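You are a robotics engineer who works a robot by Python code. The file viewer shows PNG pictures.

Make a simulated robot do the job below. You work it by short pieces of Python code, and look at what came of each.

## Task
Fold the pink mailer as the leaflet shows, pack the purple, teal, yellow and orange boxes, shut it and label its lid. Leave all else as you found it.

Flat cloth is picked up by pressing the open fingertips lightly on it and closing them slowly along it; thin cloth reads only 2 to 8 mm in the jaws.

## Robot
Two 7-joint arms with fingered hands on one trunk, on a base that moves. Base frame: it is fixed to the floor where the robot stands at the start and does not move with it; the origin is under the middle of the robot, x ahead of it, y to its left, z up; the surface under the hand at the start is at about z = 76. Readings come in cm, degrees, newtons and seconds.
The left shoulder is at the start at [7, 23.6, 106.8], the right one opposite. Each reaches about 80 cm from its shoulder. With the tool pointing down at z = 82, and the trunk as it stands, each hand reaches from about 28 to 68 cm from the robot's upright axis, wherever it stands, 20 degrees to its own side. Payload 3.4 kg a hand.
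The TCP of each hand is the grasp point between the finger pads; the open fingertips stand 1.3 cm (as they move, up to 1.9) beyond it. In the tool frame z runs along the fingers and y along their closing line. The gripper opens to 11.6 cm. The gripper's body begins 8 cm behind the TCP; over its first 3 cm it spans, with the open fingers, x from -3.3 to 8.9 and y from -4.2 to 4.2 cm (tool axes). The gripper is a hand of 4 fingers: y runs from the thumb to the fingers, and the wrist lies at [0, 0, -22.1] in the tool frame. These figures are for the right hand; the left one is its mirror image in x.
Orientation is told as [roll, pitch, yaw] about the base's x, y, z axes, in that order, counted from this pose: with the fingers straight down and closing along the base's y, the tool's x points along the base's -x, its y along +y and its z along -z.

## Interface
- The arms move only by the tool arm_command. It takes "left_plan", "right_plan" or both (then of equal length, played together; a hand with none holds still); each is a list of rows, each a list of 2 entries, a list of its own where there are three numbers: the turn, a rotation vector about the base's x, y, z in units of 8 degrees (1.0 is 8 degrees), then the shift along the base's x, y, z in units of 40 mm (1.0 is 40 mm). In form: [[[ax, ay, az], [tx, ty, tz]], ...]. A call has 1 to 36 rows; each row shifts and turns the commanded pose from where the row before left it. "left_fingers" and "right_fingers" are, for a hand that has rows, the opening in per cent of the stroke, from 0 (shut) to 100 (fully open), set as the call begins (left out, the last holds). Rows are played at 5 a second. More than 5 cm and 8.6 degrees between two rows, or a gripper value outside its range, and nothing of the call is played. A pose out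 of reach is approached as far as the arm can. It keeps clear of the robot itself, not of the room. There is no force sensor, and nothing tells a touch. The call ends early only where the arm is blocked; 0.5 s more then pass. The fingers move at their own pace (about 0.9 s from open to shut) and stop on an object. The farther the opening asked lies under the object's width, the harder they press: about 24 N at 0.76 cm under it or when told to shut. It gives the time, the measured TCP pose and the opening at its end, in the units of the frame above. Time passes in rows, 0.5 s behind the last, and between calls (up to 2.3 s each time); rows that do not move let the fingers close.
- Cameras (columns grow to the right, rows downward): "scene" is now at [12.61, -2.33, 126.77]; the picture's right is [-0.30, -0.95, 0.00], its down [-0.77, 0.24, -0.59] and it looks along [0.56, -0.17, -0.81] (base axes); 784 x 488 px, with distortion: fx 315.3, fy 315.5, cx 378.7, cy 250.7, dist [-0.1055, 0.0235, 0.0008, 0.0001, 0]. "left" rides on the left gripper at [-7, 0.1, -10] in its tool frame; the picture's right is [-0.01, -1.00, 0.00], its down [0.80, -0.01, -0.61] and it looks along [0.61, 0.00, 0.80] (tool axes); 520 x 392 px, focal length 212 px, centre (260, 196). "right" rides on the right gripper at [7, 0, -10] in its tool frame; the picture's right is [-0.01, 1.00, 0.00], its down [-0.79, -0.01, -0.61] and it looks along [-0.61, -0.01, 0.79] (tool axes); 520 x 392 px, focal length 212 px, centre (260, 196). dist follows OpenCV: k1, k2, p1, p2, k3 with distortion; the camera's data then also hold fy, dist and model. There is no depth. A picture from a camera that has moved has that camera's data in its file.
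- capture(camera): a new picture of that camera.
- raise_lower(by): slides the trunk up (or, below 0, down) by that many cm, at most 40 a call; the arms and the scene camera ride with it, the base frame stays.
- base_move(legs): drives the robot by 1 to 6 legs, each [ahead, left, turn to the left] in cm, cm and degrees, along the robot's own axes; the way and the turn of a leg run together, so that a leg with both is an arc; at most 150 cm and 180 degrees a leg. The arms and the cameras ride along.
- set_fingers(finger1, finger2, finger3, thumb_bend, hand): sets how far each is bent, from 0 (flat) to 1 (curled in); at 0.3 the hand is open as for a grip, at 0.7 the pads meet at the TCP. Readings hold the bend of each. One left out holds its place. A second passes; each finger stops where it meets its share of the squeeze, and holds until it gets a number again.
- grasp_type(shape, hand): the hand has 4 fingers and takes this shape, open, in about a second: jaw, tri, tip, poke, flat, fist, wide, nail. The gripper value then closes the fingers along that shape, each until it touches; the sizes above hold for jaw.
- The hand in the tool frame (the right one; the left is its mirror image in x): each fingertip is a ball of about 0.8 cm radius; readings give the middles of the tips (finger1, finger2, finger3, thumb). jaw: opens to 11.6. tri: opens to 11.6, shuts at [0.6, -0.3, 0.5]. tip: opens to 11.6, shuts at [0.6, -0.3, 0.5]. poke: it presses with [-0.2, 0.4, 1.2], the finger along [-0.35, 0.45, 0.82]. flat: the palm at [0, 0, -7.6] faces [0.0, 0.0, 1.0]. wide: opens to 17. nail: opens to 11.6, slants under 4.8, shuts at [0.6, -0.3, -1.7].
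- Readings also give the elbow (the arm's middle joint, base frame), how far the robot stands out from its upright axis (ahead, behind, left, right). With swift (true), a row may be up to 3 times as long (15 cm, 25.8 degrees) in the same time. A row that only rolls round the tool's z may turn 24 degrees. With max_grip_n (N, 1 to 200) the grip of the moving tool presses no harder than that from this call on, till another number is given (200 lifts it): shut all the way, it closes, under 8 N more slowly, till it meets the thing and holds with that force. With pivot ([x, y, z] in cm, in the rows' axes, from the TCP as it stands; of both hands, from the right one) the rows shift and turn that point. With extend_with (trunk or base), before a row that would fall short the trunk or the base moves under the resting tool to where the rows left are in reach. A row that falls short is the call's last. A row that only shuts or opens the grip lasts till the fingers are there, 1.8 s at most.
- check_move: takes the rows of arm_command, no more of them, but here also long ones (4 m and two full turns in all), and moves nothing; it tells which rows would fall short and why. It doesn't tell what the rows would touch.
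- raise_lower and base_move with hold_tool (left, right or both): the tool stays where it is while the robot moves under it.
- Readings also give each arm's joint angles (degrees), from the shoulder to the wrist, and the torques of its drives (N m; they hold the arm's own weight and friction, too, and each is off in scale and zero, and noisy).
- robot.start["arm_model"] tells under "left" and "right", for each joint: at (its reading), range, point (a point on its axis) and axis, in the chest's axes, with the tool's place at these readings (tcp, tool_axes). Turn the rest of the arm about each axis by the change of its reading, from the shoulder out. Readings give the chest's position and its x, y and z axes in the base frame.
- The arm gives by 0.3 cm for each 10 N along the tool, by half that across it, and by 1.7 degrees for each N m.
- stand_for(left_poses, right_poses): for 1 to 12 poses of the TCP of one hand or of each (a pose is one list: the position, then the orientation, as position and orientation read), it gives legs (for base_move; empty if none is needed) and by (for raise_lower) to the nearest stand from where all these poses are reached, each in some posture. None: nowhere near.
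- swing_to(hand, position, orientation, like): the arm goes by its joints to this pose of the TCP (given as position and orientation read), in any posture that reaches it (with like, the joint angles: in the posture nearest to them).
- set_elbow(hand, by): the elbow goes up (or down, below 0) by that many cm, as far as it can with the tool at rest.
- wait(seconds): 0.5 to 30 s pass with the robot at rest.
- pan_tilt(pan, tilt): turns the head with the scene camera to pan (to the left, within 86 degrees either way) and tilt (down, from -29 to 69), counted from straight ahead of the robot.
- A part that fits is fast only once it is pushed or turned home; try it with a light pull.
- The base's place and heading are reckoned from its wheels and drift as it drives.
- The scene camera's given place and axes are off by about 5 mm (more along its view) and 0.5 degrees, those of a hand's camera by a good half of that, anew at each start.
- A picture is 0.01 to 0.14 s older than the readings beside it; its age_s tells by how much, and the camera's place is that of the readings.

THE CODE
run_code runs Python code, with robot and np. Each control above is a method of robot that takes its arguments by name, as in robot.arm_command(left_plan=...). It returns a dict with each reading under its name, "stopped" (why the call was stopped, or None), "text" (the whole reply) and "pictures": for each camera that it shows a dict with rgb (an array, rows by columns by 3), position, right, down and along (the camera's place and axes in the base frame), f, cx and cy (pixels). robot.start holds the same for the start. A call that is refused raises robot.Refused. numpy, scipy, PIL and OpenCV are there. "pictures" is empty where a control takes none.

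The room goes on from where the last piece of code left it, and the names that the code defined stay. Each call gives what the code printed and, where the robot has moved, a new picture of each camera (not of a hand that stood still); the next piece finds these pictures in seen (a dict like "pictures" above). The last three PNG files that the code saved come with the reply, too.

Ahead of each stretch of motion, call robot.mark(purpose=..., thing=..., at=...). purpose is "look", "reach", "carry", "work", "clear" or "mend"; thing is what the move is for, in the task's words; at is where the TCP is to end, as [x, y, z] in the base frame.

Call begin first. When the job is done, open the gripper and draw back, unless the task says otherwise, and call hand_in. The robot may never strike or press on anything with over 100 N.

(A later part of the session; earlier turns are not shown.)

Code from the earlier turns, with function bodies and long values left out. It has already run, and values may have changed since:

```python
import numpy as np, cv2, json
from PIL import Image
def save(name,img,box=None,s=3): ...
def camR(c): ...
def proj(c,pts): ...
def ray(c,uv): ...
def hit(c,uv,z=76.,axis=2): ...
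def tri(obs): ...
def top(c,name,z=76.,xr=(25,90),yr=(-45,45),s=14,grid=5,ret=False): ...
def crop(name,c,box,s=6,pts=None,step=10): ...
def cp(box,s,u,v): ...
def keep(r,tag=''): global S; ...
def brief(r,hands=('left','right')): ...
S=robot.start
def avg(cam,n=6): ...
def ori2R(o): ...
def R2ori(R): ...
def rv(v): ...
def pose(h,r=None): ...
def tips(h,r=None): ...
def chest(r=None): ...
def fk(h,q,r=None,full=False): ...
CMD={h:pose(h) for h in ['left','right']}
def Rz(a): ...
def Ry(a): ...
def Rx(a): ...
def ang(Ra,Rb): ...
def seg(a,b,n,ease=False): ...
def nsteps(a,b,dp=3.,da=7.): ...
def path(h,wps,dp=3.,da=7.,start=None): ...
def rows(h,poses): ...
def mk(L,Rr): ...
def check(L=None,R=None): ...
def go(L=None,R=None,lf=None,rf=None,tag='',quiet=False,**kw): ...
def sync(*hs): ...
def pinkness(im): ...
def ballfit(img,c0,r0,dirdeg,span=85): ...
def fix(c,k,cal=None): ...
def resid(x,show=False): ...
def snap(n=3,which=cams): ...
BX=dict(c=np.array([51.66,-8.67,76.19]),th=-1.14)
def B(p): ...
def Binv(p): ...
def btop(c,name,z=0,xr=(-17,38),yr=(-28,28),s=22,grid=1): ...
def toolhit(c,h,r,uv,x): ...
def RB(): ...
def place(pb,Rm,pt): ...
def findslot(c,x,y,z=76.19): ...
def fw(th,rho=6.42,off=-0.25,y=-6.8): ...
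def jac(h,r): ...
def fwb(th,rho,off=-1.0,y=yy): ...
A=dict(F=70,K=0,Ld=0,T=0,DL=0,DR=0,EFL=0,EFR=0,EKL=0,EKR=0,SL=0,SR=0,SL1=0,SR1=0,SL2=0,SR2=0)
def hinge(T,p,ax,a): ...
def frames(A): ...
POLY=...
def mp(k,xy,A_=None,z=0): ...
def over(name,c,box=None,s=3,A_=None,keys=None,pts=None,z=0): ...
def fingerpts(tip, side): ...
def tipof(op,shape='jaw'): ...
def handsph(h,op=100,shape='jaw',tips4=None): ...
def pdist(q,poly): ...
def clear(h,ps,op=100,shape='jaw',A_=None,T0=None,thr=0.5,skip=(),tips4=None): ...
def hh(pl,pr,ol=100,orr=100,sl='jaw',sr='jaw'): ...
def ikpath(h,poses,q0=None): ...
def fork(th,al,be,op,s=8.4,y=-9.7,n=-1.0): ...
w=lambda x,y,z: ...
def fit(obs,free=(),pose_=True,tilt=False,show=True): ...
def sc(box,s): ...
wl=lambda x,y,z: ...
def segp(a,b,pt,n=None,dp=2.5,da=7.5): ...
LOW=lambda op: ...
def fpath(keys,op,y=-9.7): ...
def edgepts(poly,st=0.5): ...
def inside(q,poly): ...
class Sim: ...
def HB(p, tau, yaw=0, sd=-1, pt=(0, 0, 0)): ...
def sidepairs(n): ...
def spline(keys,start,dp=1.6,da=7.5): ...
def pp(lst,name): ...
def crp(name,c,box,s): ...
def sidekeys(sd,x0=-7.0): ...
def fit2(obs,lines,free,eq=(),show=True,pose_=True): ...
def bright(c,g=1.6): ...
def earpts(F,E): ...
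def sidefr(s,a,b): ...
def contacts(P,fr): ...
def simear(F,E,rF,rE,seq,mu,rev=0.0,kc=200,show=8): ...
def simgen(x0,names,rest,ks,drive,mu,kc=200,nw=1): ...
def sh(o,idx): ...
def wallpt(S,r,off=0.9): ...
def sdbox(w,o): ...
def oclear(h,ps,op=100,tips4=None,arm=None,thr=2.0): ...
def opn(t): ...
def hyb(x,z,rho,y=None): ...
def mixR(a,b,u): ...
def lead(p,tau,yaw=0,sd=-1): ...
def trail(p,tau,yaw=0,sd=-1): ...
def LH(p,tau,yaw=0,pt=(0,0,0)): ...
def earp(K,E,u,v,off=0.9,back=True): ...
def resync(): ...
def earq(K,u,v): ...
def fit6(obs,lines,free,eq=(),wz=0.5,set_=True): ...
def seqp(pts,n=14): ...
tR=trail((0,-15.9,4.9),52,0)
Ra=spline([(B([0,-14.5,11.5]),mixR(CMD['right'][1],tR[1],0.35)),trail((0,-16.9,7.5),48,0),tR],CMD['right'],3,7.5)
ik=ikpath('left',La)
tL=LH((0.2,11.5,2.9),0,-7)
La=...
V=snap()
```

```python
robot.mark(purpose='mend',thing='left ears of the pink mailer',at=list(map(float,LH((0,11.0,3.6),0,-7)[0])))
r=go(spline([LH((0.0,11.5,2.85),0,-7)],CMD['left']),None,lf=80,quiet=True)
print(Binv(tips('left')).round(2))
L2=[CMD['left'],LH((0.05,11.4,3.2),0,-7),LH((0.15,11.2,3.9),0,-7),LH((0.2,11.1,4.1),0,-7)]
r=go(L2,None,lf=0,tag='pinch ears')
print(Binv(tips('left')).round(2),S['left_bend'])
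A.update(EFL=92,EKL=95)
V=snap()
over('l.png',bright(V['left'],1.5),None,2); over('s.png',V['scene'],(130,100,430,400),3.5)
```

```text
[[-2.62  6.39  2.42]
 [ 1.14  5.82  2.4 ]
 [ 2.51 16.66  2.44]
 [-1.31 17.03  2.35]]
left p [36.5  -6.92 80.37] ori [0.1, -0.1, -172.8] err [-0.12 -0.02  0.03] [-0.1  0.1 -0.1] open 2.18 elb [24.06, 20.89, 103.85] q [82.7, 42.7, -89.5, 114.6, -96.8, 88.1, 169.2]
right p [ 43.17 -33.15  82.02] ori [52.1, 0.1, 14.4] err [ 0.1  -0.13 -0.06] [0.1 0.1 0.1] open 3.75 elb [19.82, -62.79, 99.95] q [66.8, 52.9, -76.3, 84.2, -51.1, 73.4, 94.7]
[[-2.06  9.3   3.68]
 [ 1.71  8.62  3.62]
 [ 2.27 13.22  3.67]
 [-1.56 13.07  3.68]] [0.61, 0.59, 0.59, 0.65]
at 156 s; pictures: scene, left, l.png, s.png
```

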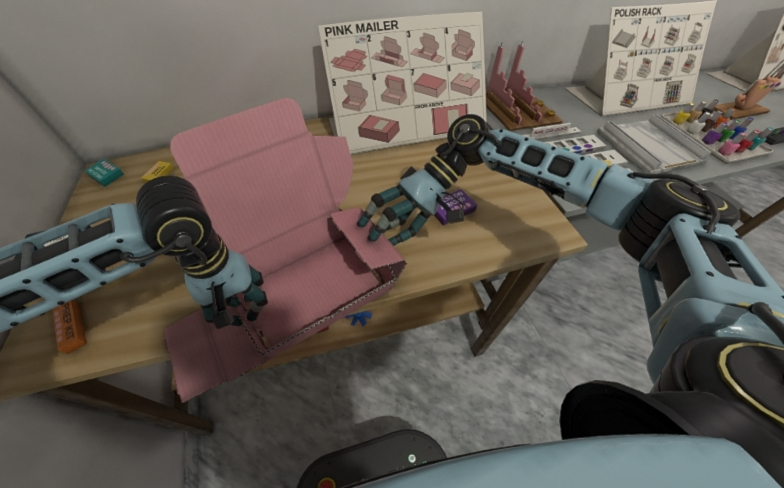

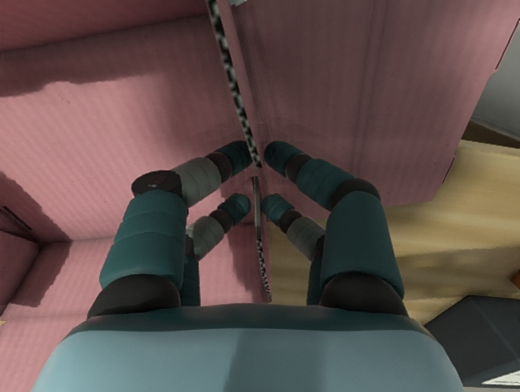

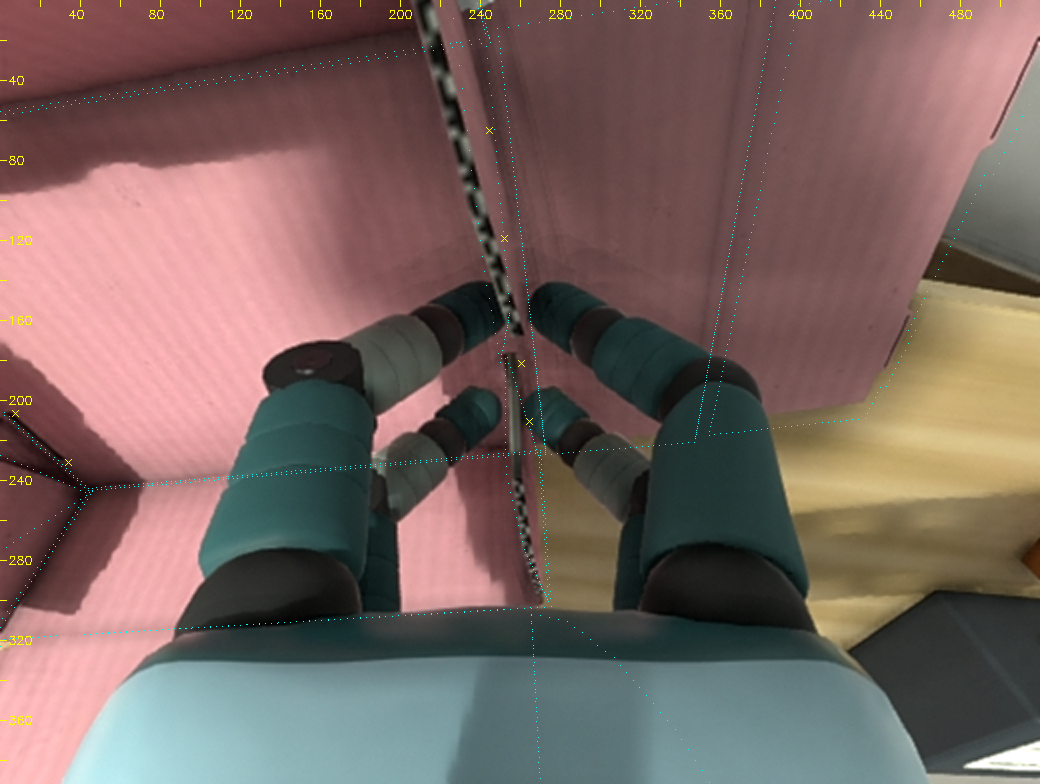

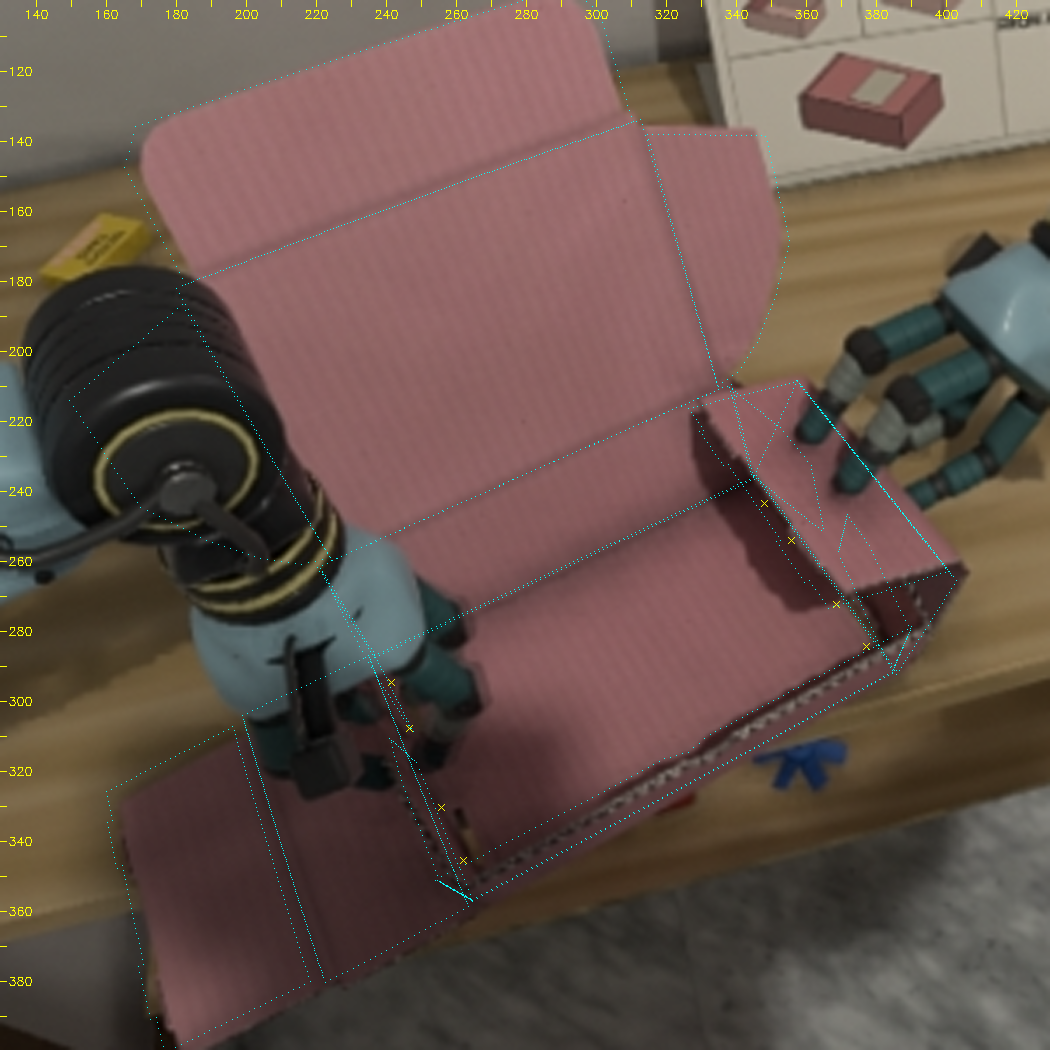

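```python
V=snap(98)
print(type(V), V.keys() if hasattr(V,'keys') else None)
print(CMD)
print(A, BX)
import inspect
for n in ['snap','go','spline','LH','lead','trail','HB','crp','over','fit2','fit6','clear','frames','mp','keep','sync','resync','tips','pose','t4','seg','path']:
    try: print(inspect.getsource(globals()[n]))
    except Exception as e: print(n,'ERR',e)
```

```text
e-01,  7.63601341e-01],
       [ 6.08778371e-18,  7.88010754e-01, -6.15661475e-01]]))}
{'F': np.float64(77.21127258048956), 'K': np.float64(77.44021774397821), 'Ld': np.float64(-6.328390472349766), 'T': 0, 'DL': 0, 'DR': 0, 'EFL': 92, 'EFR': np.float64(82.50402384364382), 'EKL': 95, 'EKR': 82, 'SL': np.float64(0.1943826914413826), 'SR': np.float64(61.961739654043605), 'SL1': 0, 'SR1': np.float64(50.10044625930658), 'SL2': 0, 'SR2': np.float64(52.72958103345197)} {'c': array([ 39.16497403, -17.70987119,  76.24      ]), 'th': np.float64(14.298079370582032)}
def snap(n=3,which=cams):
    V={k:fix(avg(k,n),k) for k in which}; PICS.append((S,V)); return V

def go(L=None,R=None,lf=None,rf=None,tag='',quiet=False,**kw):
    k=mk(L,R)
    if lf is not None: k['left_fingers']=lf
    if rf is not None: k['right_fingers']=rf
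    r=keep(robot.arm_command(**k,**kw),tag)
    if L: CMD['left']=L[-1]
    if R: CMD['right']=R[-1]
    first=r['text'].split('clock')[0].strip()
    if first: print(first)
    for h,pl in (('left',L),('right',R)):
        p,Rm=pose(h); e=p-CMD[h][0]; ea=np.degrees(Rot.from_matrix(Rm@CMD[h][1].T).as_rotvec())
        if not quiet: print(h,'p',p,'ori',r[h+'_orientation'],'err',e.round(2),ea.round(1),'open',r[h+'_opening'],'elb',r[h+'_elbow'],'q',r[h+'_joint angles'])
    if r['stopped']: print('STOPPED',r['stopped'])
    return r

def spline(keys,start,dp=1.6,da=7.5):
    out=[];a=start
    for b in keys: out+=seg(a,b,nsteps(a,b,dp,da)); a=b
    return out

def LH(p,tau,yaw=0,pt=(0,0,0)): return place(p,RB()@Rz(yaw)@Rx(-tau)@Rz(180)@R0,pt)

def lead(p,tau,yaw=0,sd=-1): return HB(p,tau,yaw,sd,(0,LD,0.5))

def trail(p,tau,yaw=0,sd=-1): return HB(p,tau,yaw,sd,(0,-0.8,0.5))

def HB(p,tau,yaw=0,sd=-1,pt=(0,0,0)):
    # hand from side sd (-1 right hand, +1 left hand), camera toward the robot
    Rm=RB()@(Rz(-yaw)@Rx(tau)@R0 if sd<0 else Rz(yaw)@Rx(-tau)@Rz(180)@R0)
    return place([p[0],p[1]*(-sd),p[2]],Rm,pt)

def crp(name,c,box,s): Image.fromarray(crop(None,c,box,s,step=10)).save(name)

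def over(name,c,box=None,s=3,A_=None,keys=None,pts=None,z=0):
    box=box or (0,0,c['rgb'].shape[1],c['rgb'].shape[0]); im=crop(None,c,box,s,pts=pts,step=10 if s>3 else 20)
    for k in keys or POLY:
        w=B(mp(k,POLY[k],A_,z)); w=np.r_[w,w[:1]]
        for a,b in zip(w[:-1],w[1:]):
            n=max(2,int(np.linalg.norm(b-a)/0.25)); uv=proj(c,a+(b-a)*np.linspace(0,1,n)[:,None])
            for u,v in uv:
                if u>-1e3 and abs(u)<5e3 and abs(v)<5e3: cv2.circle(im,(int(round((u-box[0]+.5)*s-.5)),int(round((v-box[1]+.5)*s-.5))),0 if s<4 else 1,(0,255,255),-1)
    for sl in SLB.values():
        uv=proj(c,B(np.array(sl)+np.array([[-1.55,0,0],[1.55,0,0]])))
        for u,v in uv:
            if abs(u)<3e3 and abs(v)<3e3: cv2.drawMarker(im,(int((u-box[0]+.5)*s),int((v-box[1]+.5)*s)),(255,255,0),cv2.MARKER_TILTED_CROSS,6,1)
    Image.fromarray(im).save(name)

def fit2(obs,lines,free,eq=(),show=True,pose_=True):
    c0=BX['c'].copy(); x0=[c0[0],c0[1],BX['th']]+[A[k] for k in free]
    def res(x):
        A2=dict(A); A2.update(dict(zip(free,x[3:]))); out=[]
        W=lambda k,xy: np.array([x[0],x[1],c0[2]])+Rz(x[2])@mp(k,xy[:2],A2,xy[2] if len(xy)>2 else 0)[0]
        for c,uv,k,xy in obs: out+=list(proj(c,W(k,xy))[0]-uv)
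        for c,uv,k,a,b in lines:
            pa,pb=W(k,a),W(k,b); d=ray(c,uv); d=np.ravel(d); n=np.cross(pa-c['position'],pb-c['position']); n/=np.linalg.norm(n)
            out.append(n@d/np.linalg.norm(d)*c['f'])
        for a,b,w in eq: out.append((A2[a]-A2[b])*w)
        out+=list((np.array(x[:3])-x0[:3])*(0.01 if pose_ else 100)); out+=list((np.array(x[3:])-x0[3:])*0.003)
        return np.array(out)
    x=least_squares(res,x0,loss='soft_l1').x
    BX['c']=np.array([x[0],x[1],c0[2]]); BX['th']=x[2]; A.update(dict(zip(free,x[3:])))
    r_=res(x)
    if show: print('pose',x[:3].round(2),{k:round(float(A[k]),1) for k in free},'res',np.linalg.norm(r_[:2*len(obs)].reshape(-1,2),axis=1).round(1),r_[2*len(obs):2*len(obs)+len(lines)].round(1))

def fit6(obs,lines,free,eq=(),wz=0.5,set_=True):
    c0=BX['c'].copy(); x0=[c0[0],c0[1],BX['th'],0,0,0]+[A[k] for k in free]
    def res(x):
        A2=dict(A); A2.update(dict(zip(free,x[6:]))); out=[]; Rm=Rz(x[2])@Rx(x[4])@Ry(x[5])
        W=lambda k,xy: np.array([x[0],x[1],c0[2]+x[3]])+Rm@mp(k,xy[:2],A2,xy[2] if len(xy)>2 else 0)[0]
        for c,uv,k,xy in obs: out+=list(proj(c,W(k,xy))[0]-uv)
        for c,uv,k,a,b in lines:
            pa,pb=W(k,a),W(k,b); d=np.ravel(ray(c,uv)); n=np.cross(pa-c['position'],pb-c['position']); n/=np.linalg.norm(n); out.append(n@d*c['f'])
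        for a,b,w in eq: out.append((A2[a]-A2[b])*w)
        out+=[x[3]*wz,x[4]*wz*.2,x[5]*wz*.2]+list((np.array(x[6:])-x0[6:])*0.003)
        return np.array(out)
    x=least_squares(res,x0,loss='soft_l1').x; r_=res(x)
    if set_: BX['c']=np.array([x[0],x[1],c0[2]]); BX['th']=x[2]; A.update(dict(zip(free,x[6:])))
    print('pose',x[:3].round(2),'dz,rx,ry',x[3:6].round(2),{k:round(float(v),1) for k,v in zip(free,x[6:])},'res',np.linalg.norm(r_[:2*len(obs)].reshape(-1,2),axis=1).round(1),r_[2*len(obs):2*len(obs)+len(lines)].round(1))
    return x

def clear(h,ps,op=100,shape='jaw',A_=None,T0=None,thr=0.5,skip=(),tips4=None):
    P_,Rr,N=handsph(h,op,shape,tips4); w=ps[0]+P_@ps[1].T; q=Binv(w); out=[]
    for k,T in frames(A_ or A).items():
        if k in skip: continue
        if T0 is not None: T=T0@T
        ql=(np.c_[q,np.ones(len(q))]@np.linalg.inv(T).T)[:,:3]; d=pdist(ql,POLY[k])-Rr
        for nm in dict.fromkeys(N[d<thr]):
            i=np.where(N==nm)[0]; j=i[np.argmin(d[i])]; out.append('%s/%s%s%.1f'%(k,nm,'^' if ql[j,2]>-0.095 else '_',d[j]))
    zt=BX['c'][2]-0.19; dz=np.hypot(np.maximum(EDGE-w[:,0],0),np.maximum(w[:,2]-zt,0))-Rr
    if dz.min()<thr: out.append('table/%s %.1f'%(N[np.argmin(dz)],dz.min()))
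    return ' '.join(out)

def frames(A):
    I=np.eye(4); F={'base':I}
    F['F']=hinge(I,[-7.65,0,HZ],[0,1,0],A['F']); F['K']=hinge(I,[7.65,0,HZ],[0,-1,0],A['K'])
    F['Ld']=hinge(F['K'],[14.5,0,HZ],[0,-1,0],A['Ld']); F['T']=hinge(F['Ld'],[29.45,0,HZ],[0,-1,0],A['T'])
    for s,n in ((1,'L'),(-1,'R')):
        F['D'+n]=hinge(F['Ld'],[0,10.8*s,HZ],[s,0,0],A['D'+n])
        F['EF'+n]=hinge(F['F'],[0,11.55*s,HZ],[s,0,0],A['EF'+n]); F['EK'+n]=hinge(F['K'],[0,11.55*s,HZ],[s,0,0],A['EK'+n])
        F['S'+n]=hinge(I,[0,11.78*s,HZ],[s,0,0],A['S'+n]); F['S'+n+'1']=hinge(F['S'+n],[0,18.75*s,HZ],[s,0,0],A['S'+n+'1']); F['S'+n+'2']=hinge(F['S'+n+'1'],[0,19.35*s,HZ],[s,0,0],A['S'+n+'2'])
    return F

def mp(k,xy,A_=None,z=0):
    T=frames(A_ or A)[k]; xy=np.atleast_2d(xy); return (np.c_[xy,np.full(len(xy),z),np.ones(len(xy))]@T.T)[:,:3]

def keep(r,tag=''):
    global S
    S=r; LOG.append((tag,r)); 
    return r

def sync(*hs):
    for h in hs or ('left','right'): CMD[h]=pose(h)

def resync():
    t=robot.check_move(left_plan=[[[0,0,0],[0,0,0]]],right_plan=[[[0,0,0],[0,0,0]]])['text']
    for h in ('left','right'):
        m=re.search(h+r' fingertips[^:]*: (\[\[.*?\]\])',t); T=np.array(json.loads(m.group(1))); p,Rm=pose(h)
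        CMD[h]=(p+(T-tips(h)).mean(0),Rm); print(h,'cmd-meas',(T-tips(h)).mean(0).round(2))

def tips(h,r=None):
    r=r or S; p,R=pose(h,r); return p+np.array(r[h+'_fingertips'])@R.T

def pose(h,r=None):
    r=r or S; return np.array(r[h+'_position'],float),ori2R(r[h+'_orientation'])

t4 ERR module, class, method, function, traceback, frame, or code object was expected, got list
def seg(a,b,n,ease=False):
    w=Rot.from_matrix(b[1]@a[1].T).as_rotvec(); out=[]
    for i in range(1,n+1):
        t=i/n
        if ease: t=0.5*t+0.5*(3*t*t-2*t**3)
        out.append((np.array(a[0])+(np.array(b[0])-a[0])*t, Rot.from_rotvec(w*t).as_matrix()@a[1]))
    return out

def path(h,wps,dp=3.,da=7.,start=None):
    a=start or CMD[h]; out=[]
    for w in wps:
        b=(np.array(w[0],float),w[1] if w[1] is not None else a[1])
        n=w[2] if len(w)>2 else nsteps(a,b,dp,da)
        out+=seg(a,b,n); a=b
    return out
at 156 s; pictures: none, as the robot has not moved
```

```python
over('a.png',V['scene'],(230,120,560,400),3)
Image.fromarray(cv2.resize(bright(V['left'],0.7)['rgb'] if isinstance(bright(V['left'],0.7),dict) else bright(V['left'],0.7),None,fx=2,fy=2,interpolation=cv2.INTER_CUBIC)).save('b.png')
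Image.fromarray(cv2.resize(bright(V['right'],0.7)['rgb'] if isinstance(bright(V['right'],0.7),dict) else bright(V['right'],0.7),None,fx=2,fy=2,interpolation=cv2.INTER_CUBIC)).save('c.png')
print(S['text'][:1500])
print(Binv(tips('left')).round(2),Binv(tips('right')).round(2))
```

```text
clock: 155.3
left_position: [36.5, -6.92, 80.37]
left_orientation: [0.1, -0.1, -172.8]
left_opening: 2.18
left_shape: jaw
left_bend: [0.61, 0.59, 0.59, 0.65]
left_fingertips: [[-1.9, 2.06, 0.46], [1.92, 2.27, 0.51], [1.91, -2.36, 0.45], [-1.87, -1.74, 0.45]]
left_joint angles: [82.7, 42.7, -89.5, 114.6, -96.8, 88.1, 169.2]
left_joint torques: [9.76, 0.39, 6.17, 0.19, 0.19, -0.04, 0.0]
left_elbow: [24.06, 20.89, 103.85]
right_position: [43.17, -33.15, 82.02]
right_orientation: [52.1, 0.1, 14.4]
right_opening: 3.75
right_shape: fingers
right_bend: [0.45, 0.45, 0.7, 0.68]
right_fingertips: [[1.94, 4.45, 0.49], [-1.87, 4.47, 0.52], [-1.83, -0.76, 0.49], [1.82, -0.89, 0.41]]
right_joint angles: [66.8, 52.9, -76.3, 84.2, -51.1, 73.4, 94.7]
right_joint torques: [9.86, 2.38, 6.36, 3.06, 0.74, 0.07, 0.03]
right_elbow: [19.82, -62.79, 99.95]
left joints allow a turn about the tool's z of: [340.0, 0.0]
trunk travel left (down, up): [-57.3, 36.7]
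robot x, y, heading: [-4.84, -18.55, 0.1]
stands out: [57.0, 26.3, 46.0, 50.6]
chest position: [-4.37, -18.94, 106.64]
chest axes: [[1.0, -0.0006, -0.0029], [0.0006, 1.0, 0.0004], [0.0029, -0.0004, 1.0]]
head pan, tilt: [-17.3, 53.8]
[[-2.06  9.3   3.68]
 [ 1.71  8.62  3.62]
 [ 2.27 13.22  3.67]
 [-1.56 13.07  3.68]] [[ -1.87 -12.83   8.99]
 [  1.94 -12.79   8.98]
 [  1.9  -16.03   4.88]
 [ -1.75 -16.18   4.83]]
at 156 s; pictures: a.png, b.png, c.png
```

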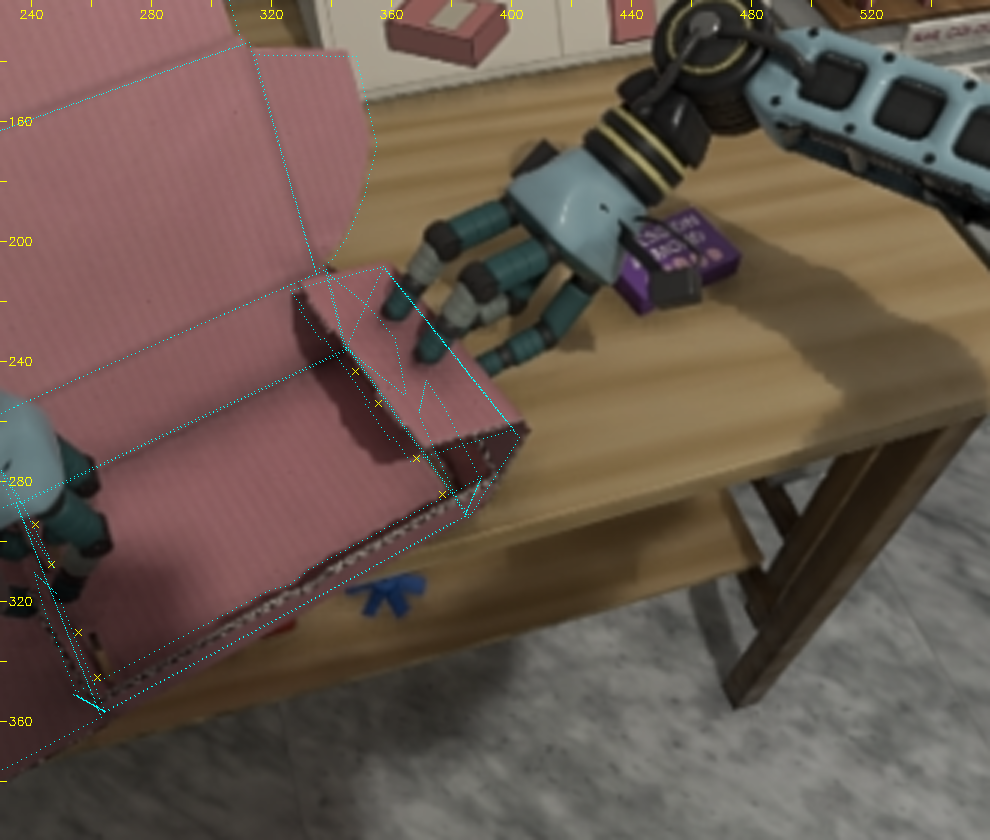

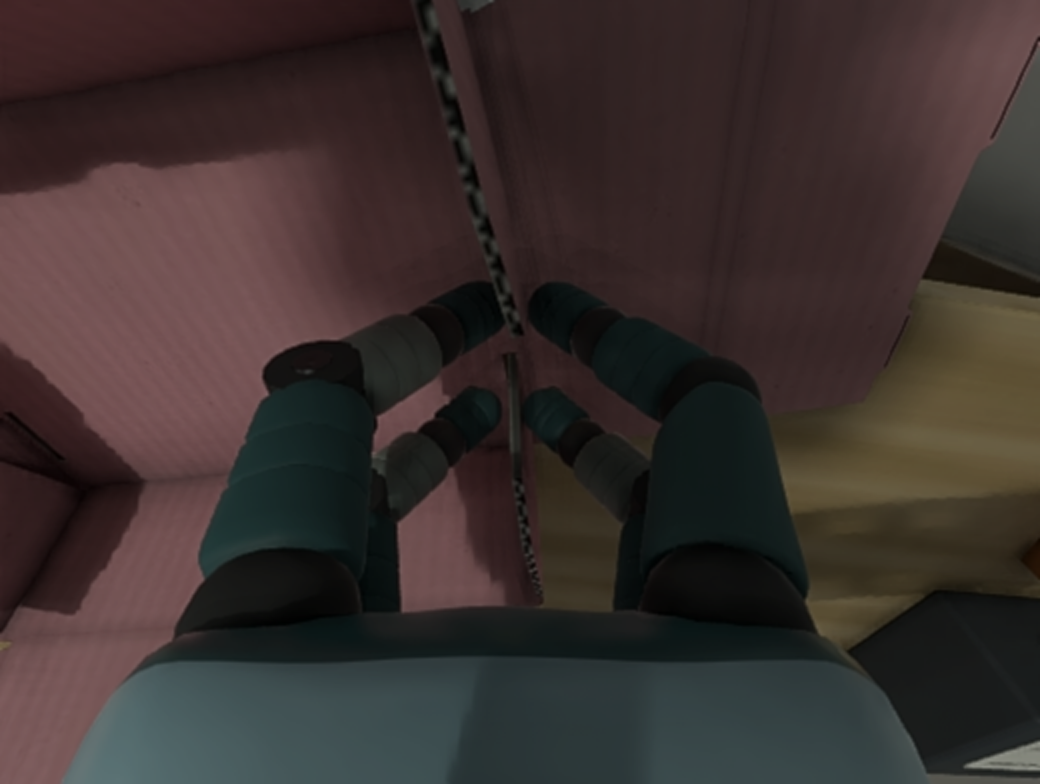

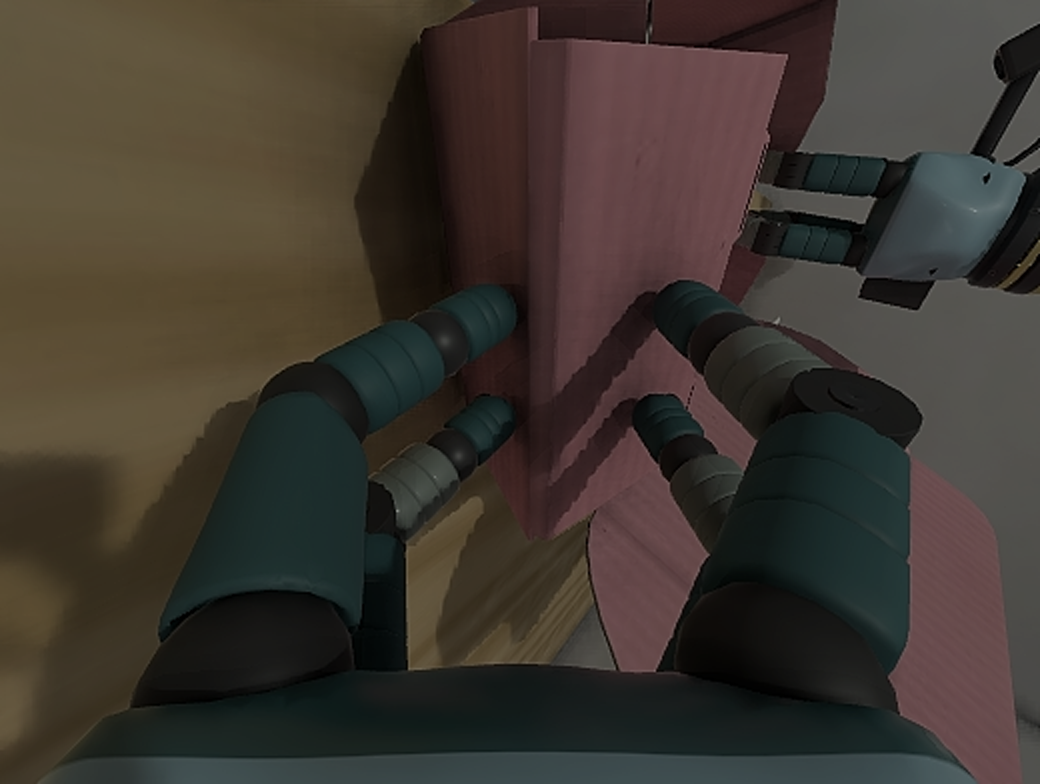

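```python
r=robot.capture(camera='scene'); print(r['text'][:1200])
print(r.keys())
Image.fromarray(cv2.resize(V['scene']['rgb'],None,fx=1.6,fy=1.6,interpolation=cv2.INTER_CUBIC)).save('a.png')
over('b.png',V['scene'],(170,180,440,400),4)
over('c.png',bright(V['left'],0.7),None,2)
print(POLY)
```

```text
taken
dict_keys(['stopped', 'text', 'taken', 'pictures'])
{'base': [(-7.65, -11.78), (7.65, -11.78), (7.65, 11.78), (-7.65, 11.78)], 'F': [(-7.65, -11.55), (-14.5, -11.55), (-14.5, -1.1), (-13.5, 0), (-14.5, 1.1), (-14.5, 11.55), (-7.65, 11.55)], 'K': [(7.65, -11.55), (14.5, -11.55), (14.5, 11.55), (7.65, 11.55)], 'Ld': [(14.5, -10.8), (29.45, -10.8), (29.45, 10.8), (14.5, 10.8)], 'T': [(29.45, -10.4), (34.6, -10.3), (35.9, -9.2), (35.9, 9.2), (34.6, 10.3), (29.45, 10.4)], 'DL': [(14.7, 10.8), (15.0, 12.1), (16.2, 13.6), (18.2, 15.2), (21, 16.8), (26.7, 16.8), (28.7, 10.9)], 'EFL': [(-8.0, 11.55), (-8.0, 18.4), (-8.3, 18.7), (-12.8, 18.7), (-14.0, 16.3), (-14.3, 11.55)], 'EKL': [(8.0, 11.55), (8.0, 18.4), (8.3, 18.7), (12.8, 18.7), (14.0, 16.3), (14.3, 11.55)], 'SL': [(-7.8, 11.78), (-7.8, 18.75), (7.8, 18.75), (7.8, 11.78)], 'SL1': [(-7.4, 18.75), (-7.4, 19.35), (7.4, 19.35), (7.4, 18.75)], 'SL2': [(-7.4, 19.35), (-7.15, 26.1), (-5.4, 26.1), (-5.4, 26.35), (-2.7, 26.35), (-2.7, 26.1), (2.7, 26.1), (2.7, 26.35), (5.4, 26.35), (5.4, 26.1), (7.15, 26.1), (7.4, 19.35)], 'DR': [(14.7, -10.8), (15.0, -12.1), (16.2, -13.6), (18.2, -15.2), (21, -16.8), (26.7, -16.8), (28.7, -10.9)], 'EFR': [(-8.0, -11.55), (-8.0, -18.4), (-8.3, -18.7), (-12.8, -18.7), (-14.0, -16.3), (-14.3, -11.55)], 'EKR': [(8.0, -11.55), (8.0, -18.4), (8.3, -18.7), (12.8, -18.7), (14.0, -16.3), (14.3, -11.55)], 'SR': [(-7.8, -11.78), (-7.8, -18.75), (7.8, -18.75), (7.8, -11.78)], 'SR1': [(-7.4, -18.75), (-7.4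, -19.35), (7.4, -19.35), (7.4, -18.75)], 'SR2': [(-7.4, -19.35), (-7.15, -26.1), (-5.4, -26.1), (-5.4, -26.35), (-2.7, -26.35), (-2.7, -26.1), (2.7, -26.1), (2.7, -26.35), (5.4, -26.35), (5.4, -26.1), (7.15, -26.1), (7.4, -19.35)]}
at 156 s; pictures: a.png, b.png, c.png
```

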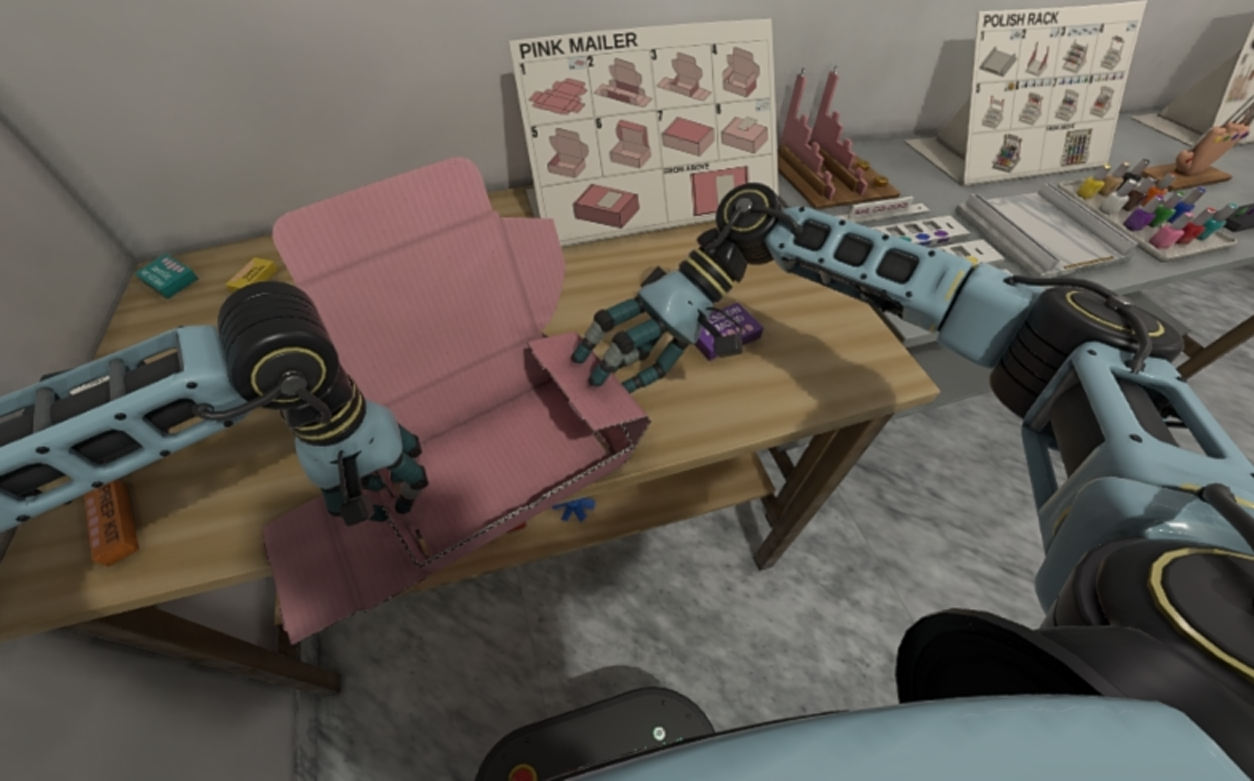

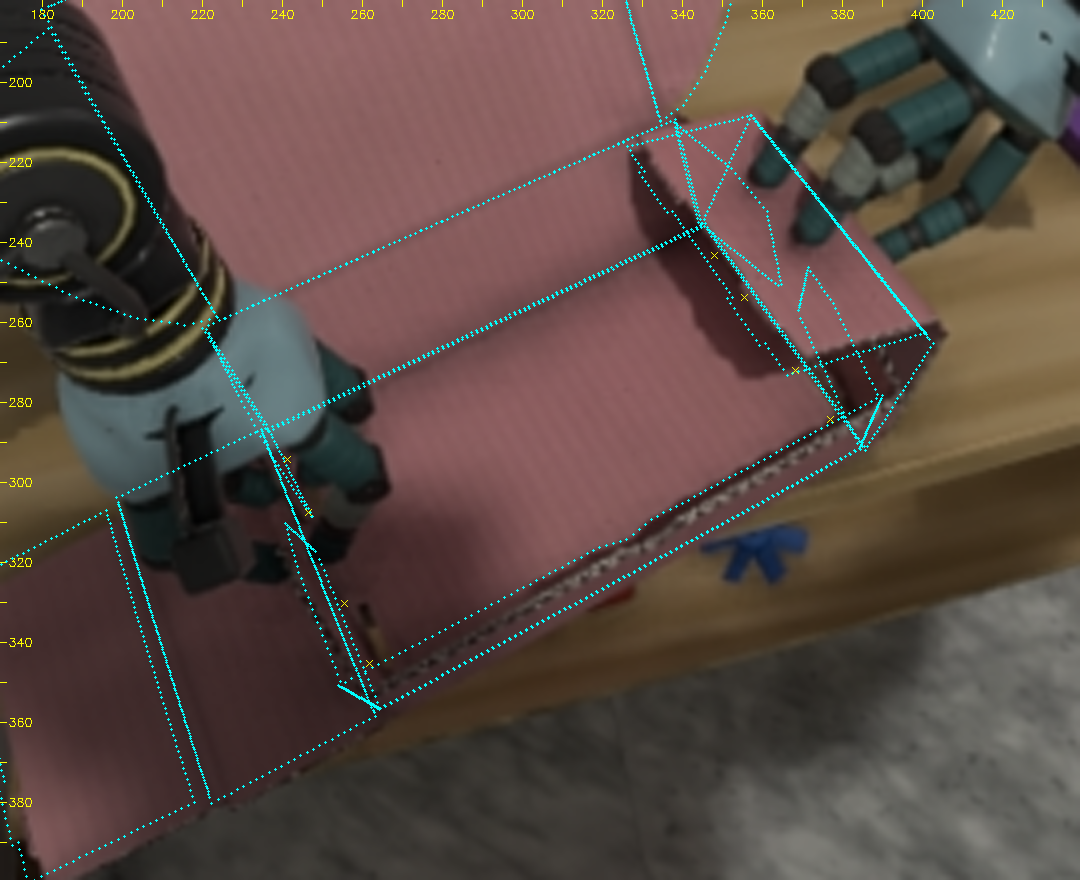

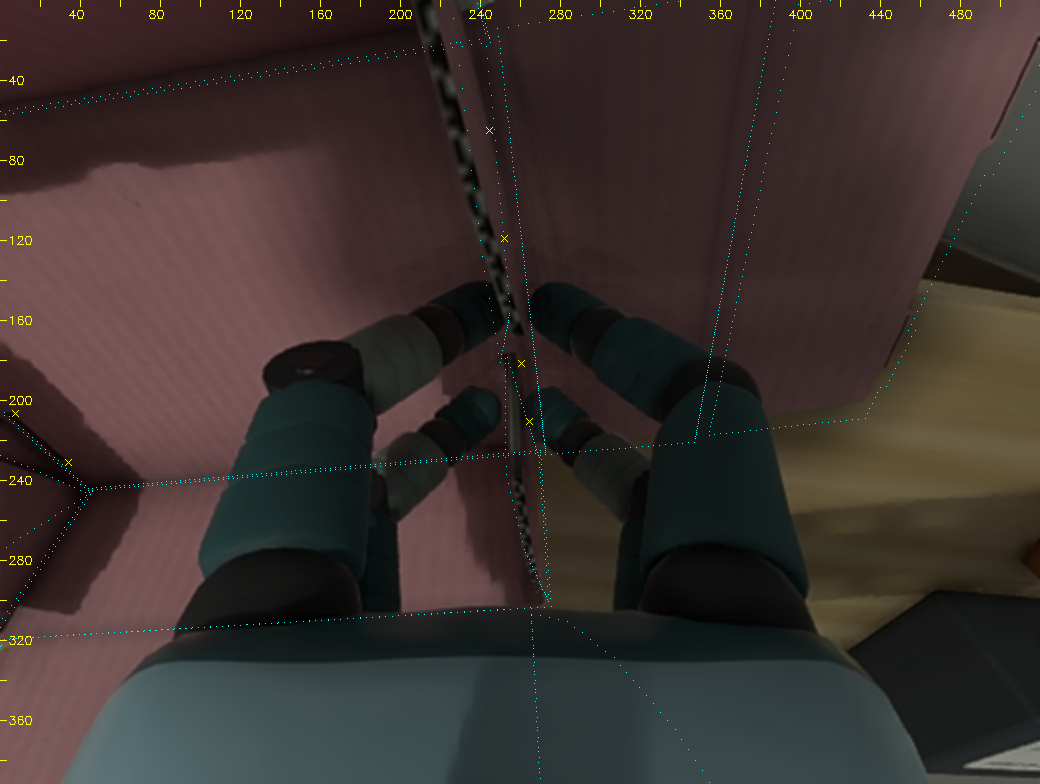

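```python
crp('a.png',bright(V['left'],0.6),(0,150,130,330),6)
crp('b.png',bright(V['left'],0.6),(190,0,320,320),3)
crp('c.png',bright(V['scene'],0.7),(300,180,430,320),7)
```

```text
at 156 s; pictures: a.png, b.png, c.png
```

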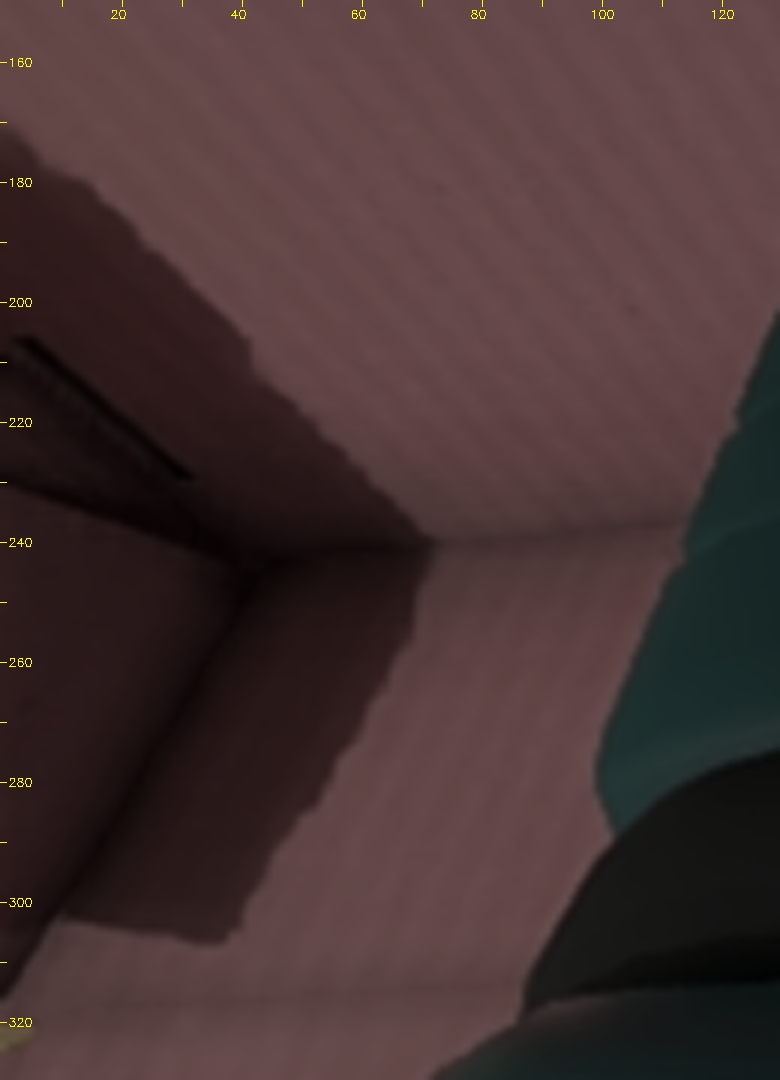

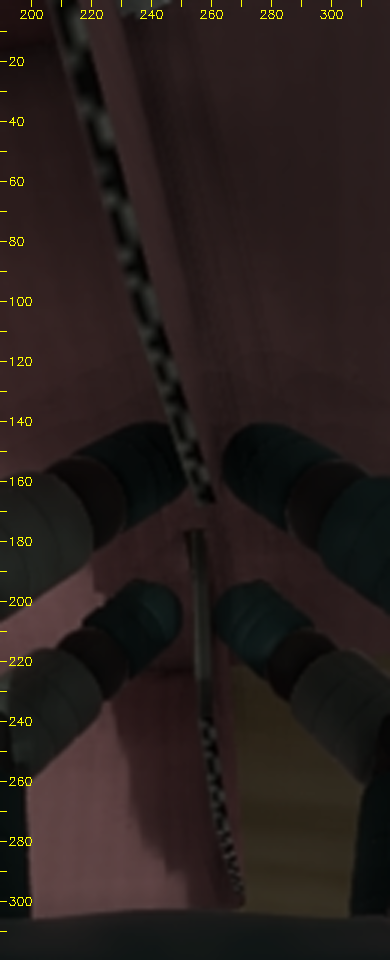

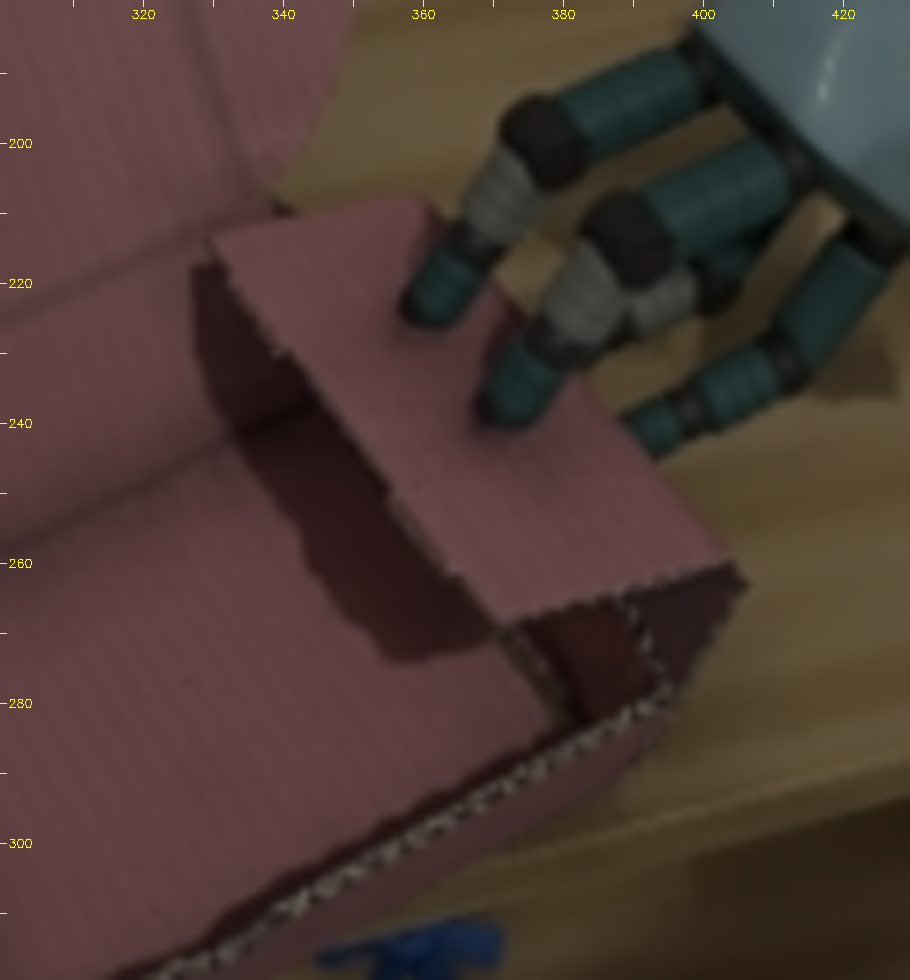

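```python
cl,cs,cr=V['left'],V['scene'],V['right']
obs=[(cl,(41.5,243.0),'base',(7.65,-11.55)),(cl,(432.8,199.8),'SL2',(7.15,26.1)),(cl,(442.8,183.3),'SL2',(5.4,26.35)),(cl,(453.8,157.8),'SL2',(2.7,26.35)),(cl,(495.8,68.8),'SL2',(-2.7,26.35)),
(cl,(270.5,301),'K',(14.5,11.55)),(cl,(259.5,166),'EFL',(-12.8,18.7,-0.095)),(cl,(254,177),'EKL',(8.3,18.7,-0.095)),
(cs,(406.3,262.7),'SR',(-7.8,-18.75,-0.19)),(cs,(370.5,268.5),'SR2',(-7.15,-26.1,-0.19)),(cs,(329.5,213.3),'SR2',(7.15,-26.1,-0.19)),(cs,(394.5,279),'F',(-14.5,-11.55,-0.095)),(cs,(339,209),'K',(14.5,-11.55)),
(cr,(393.5,27),'SR2',(-7.15,-26.1,-0.19)),(cr,(267,3.5),'SR',(-7.8,-18.75,-0.19)),(cr,(211,16),'SR',(-7.8,-11.78,-0.19))]
lines=[(cl,(100,237.5),'base',(7.65,-11),(7.65,11)),(cl,(100,30.5),'base',(-7.65,-11),(-7.65,11)),(cl,(212,2),'EFL',(-14.0,16.3,-0.095),(-14.3,11.55,-0.095)),(cs,(340,303.5),'F',(-14.5,-11.55,-0.095),(-14.5,-1.1,-0.095))]
fit2(obs,lines,['F','K','EFL','EKL','SR','SR1','SR2'],eq=[('SR1','SR2',0.1)])
over('a.png',bright(V['left'],0.7),None,2)
over('b.png',V['scene'],(170,180,440,400),4)
over('c.png',bright(V['right'],0.7),None,2)
```

```text
pose [ 38.97 -18.3   15.71] {'F': 77.0, 'K': 72.9, 'EFL': 84.0, 'EKL': 90.2, 'SR': 64.0, 'SR1': 46.1, 'SR2': 53.2} res [1.8 1.1 0.3 5.1 1.4 0.7 0.2 0.2 0.8 2.1 2.2 1.8 1.3 3.  1.1 1.5] [-0.9  0.7 -0.3  4. ]
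at 156 s; pictures: a.png, b.png, c.png
```

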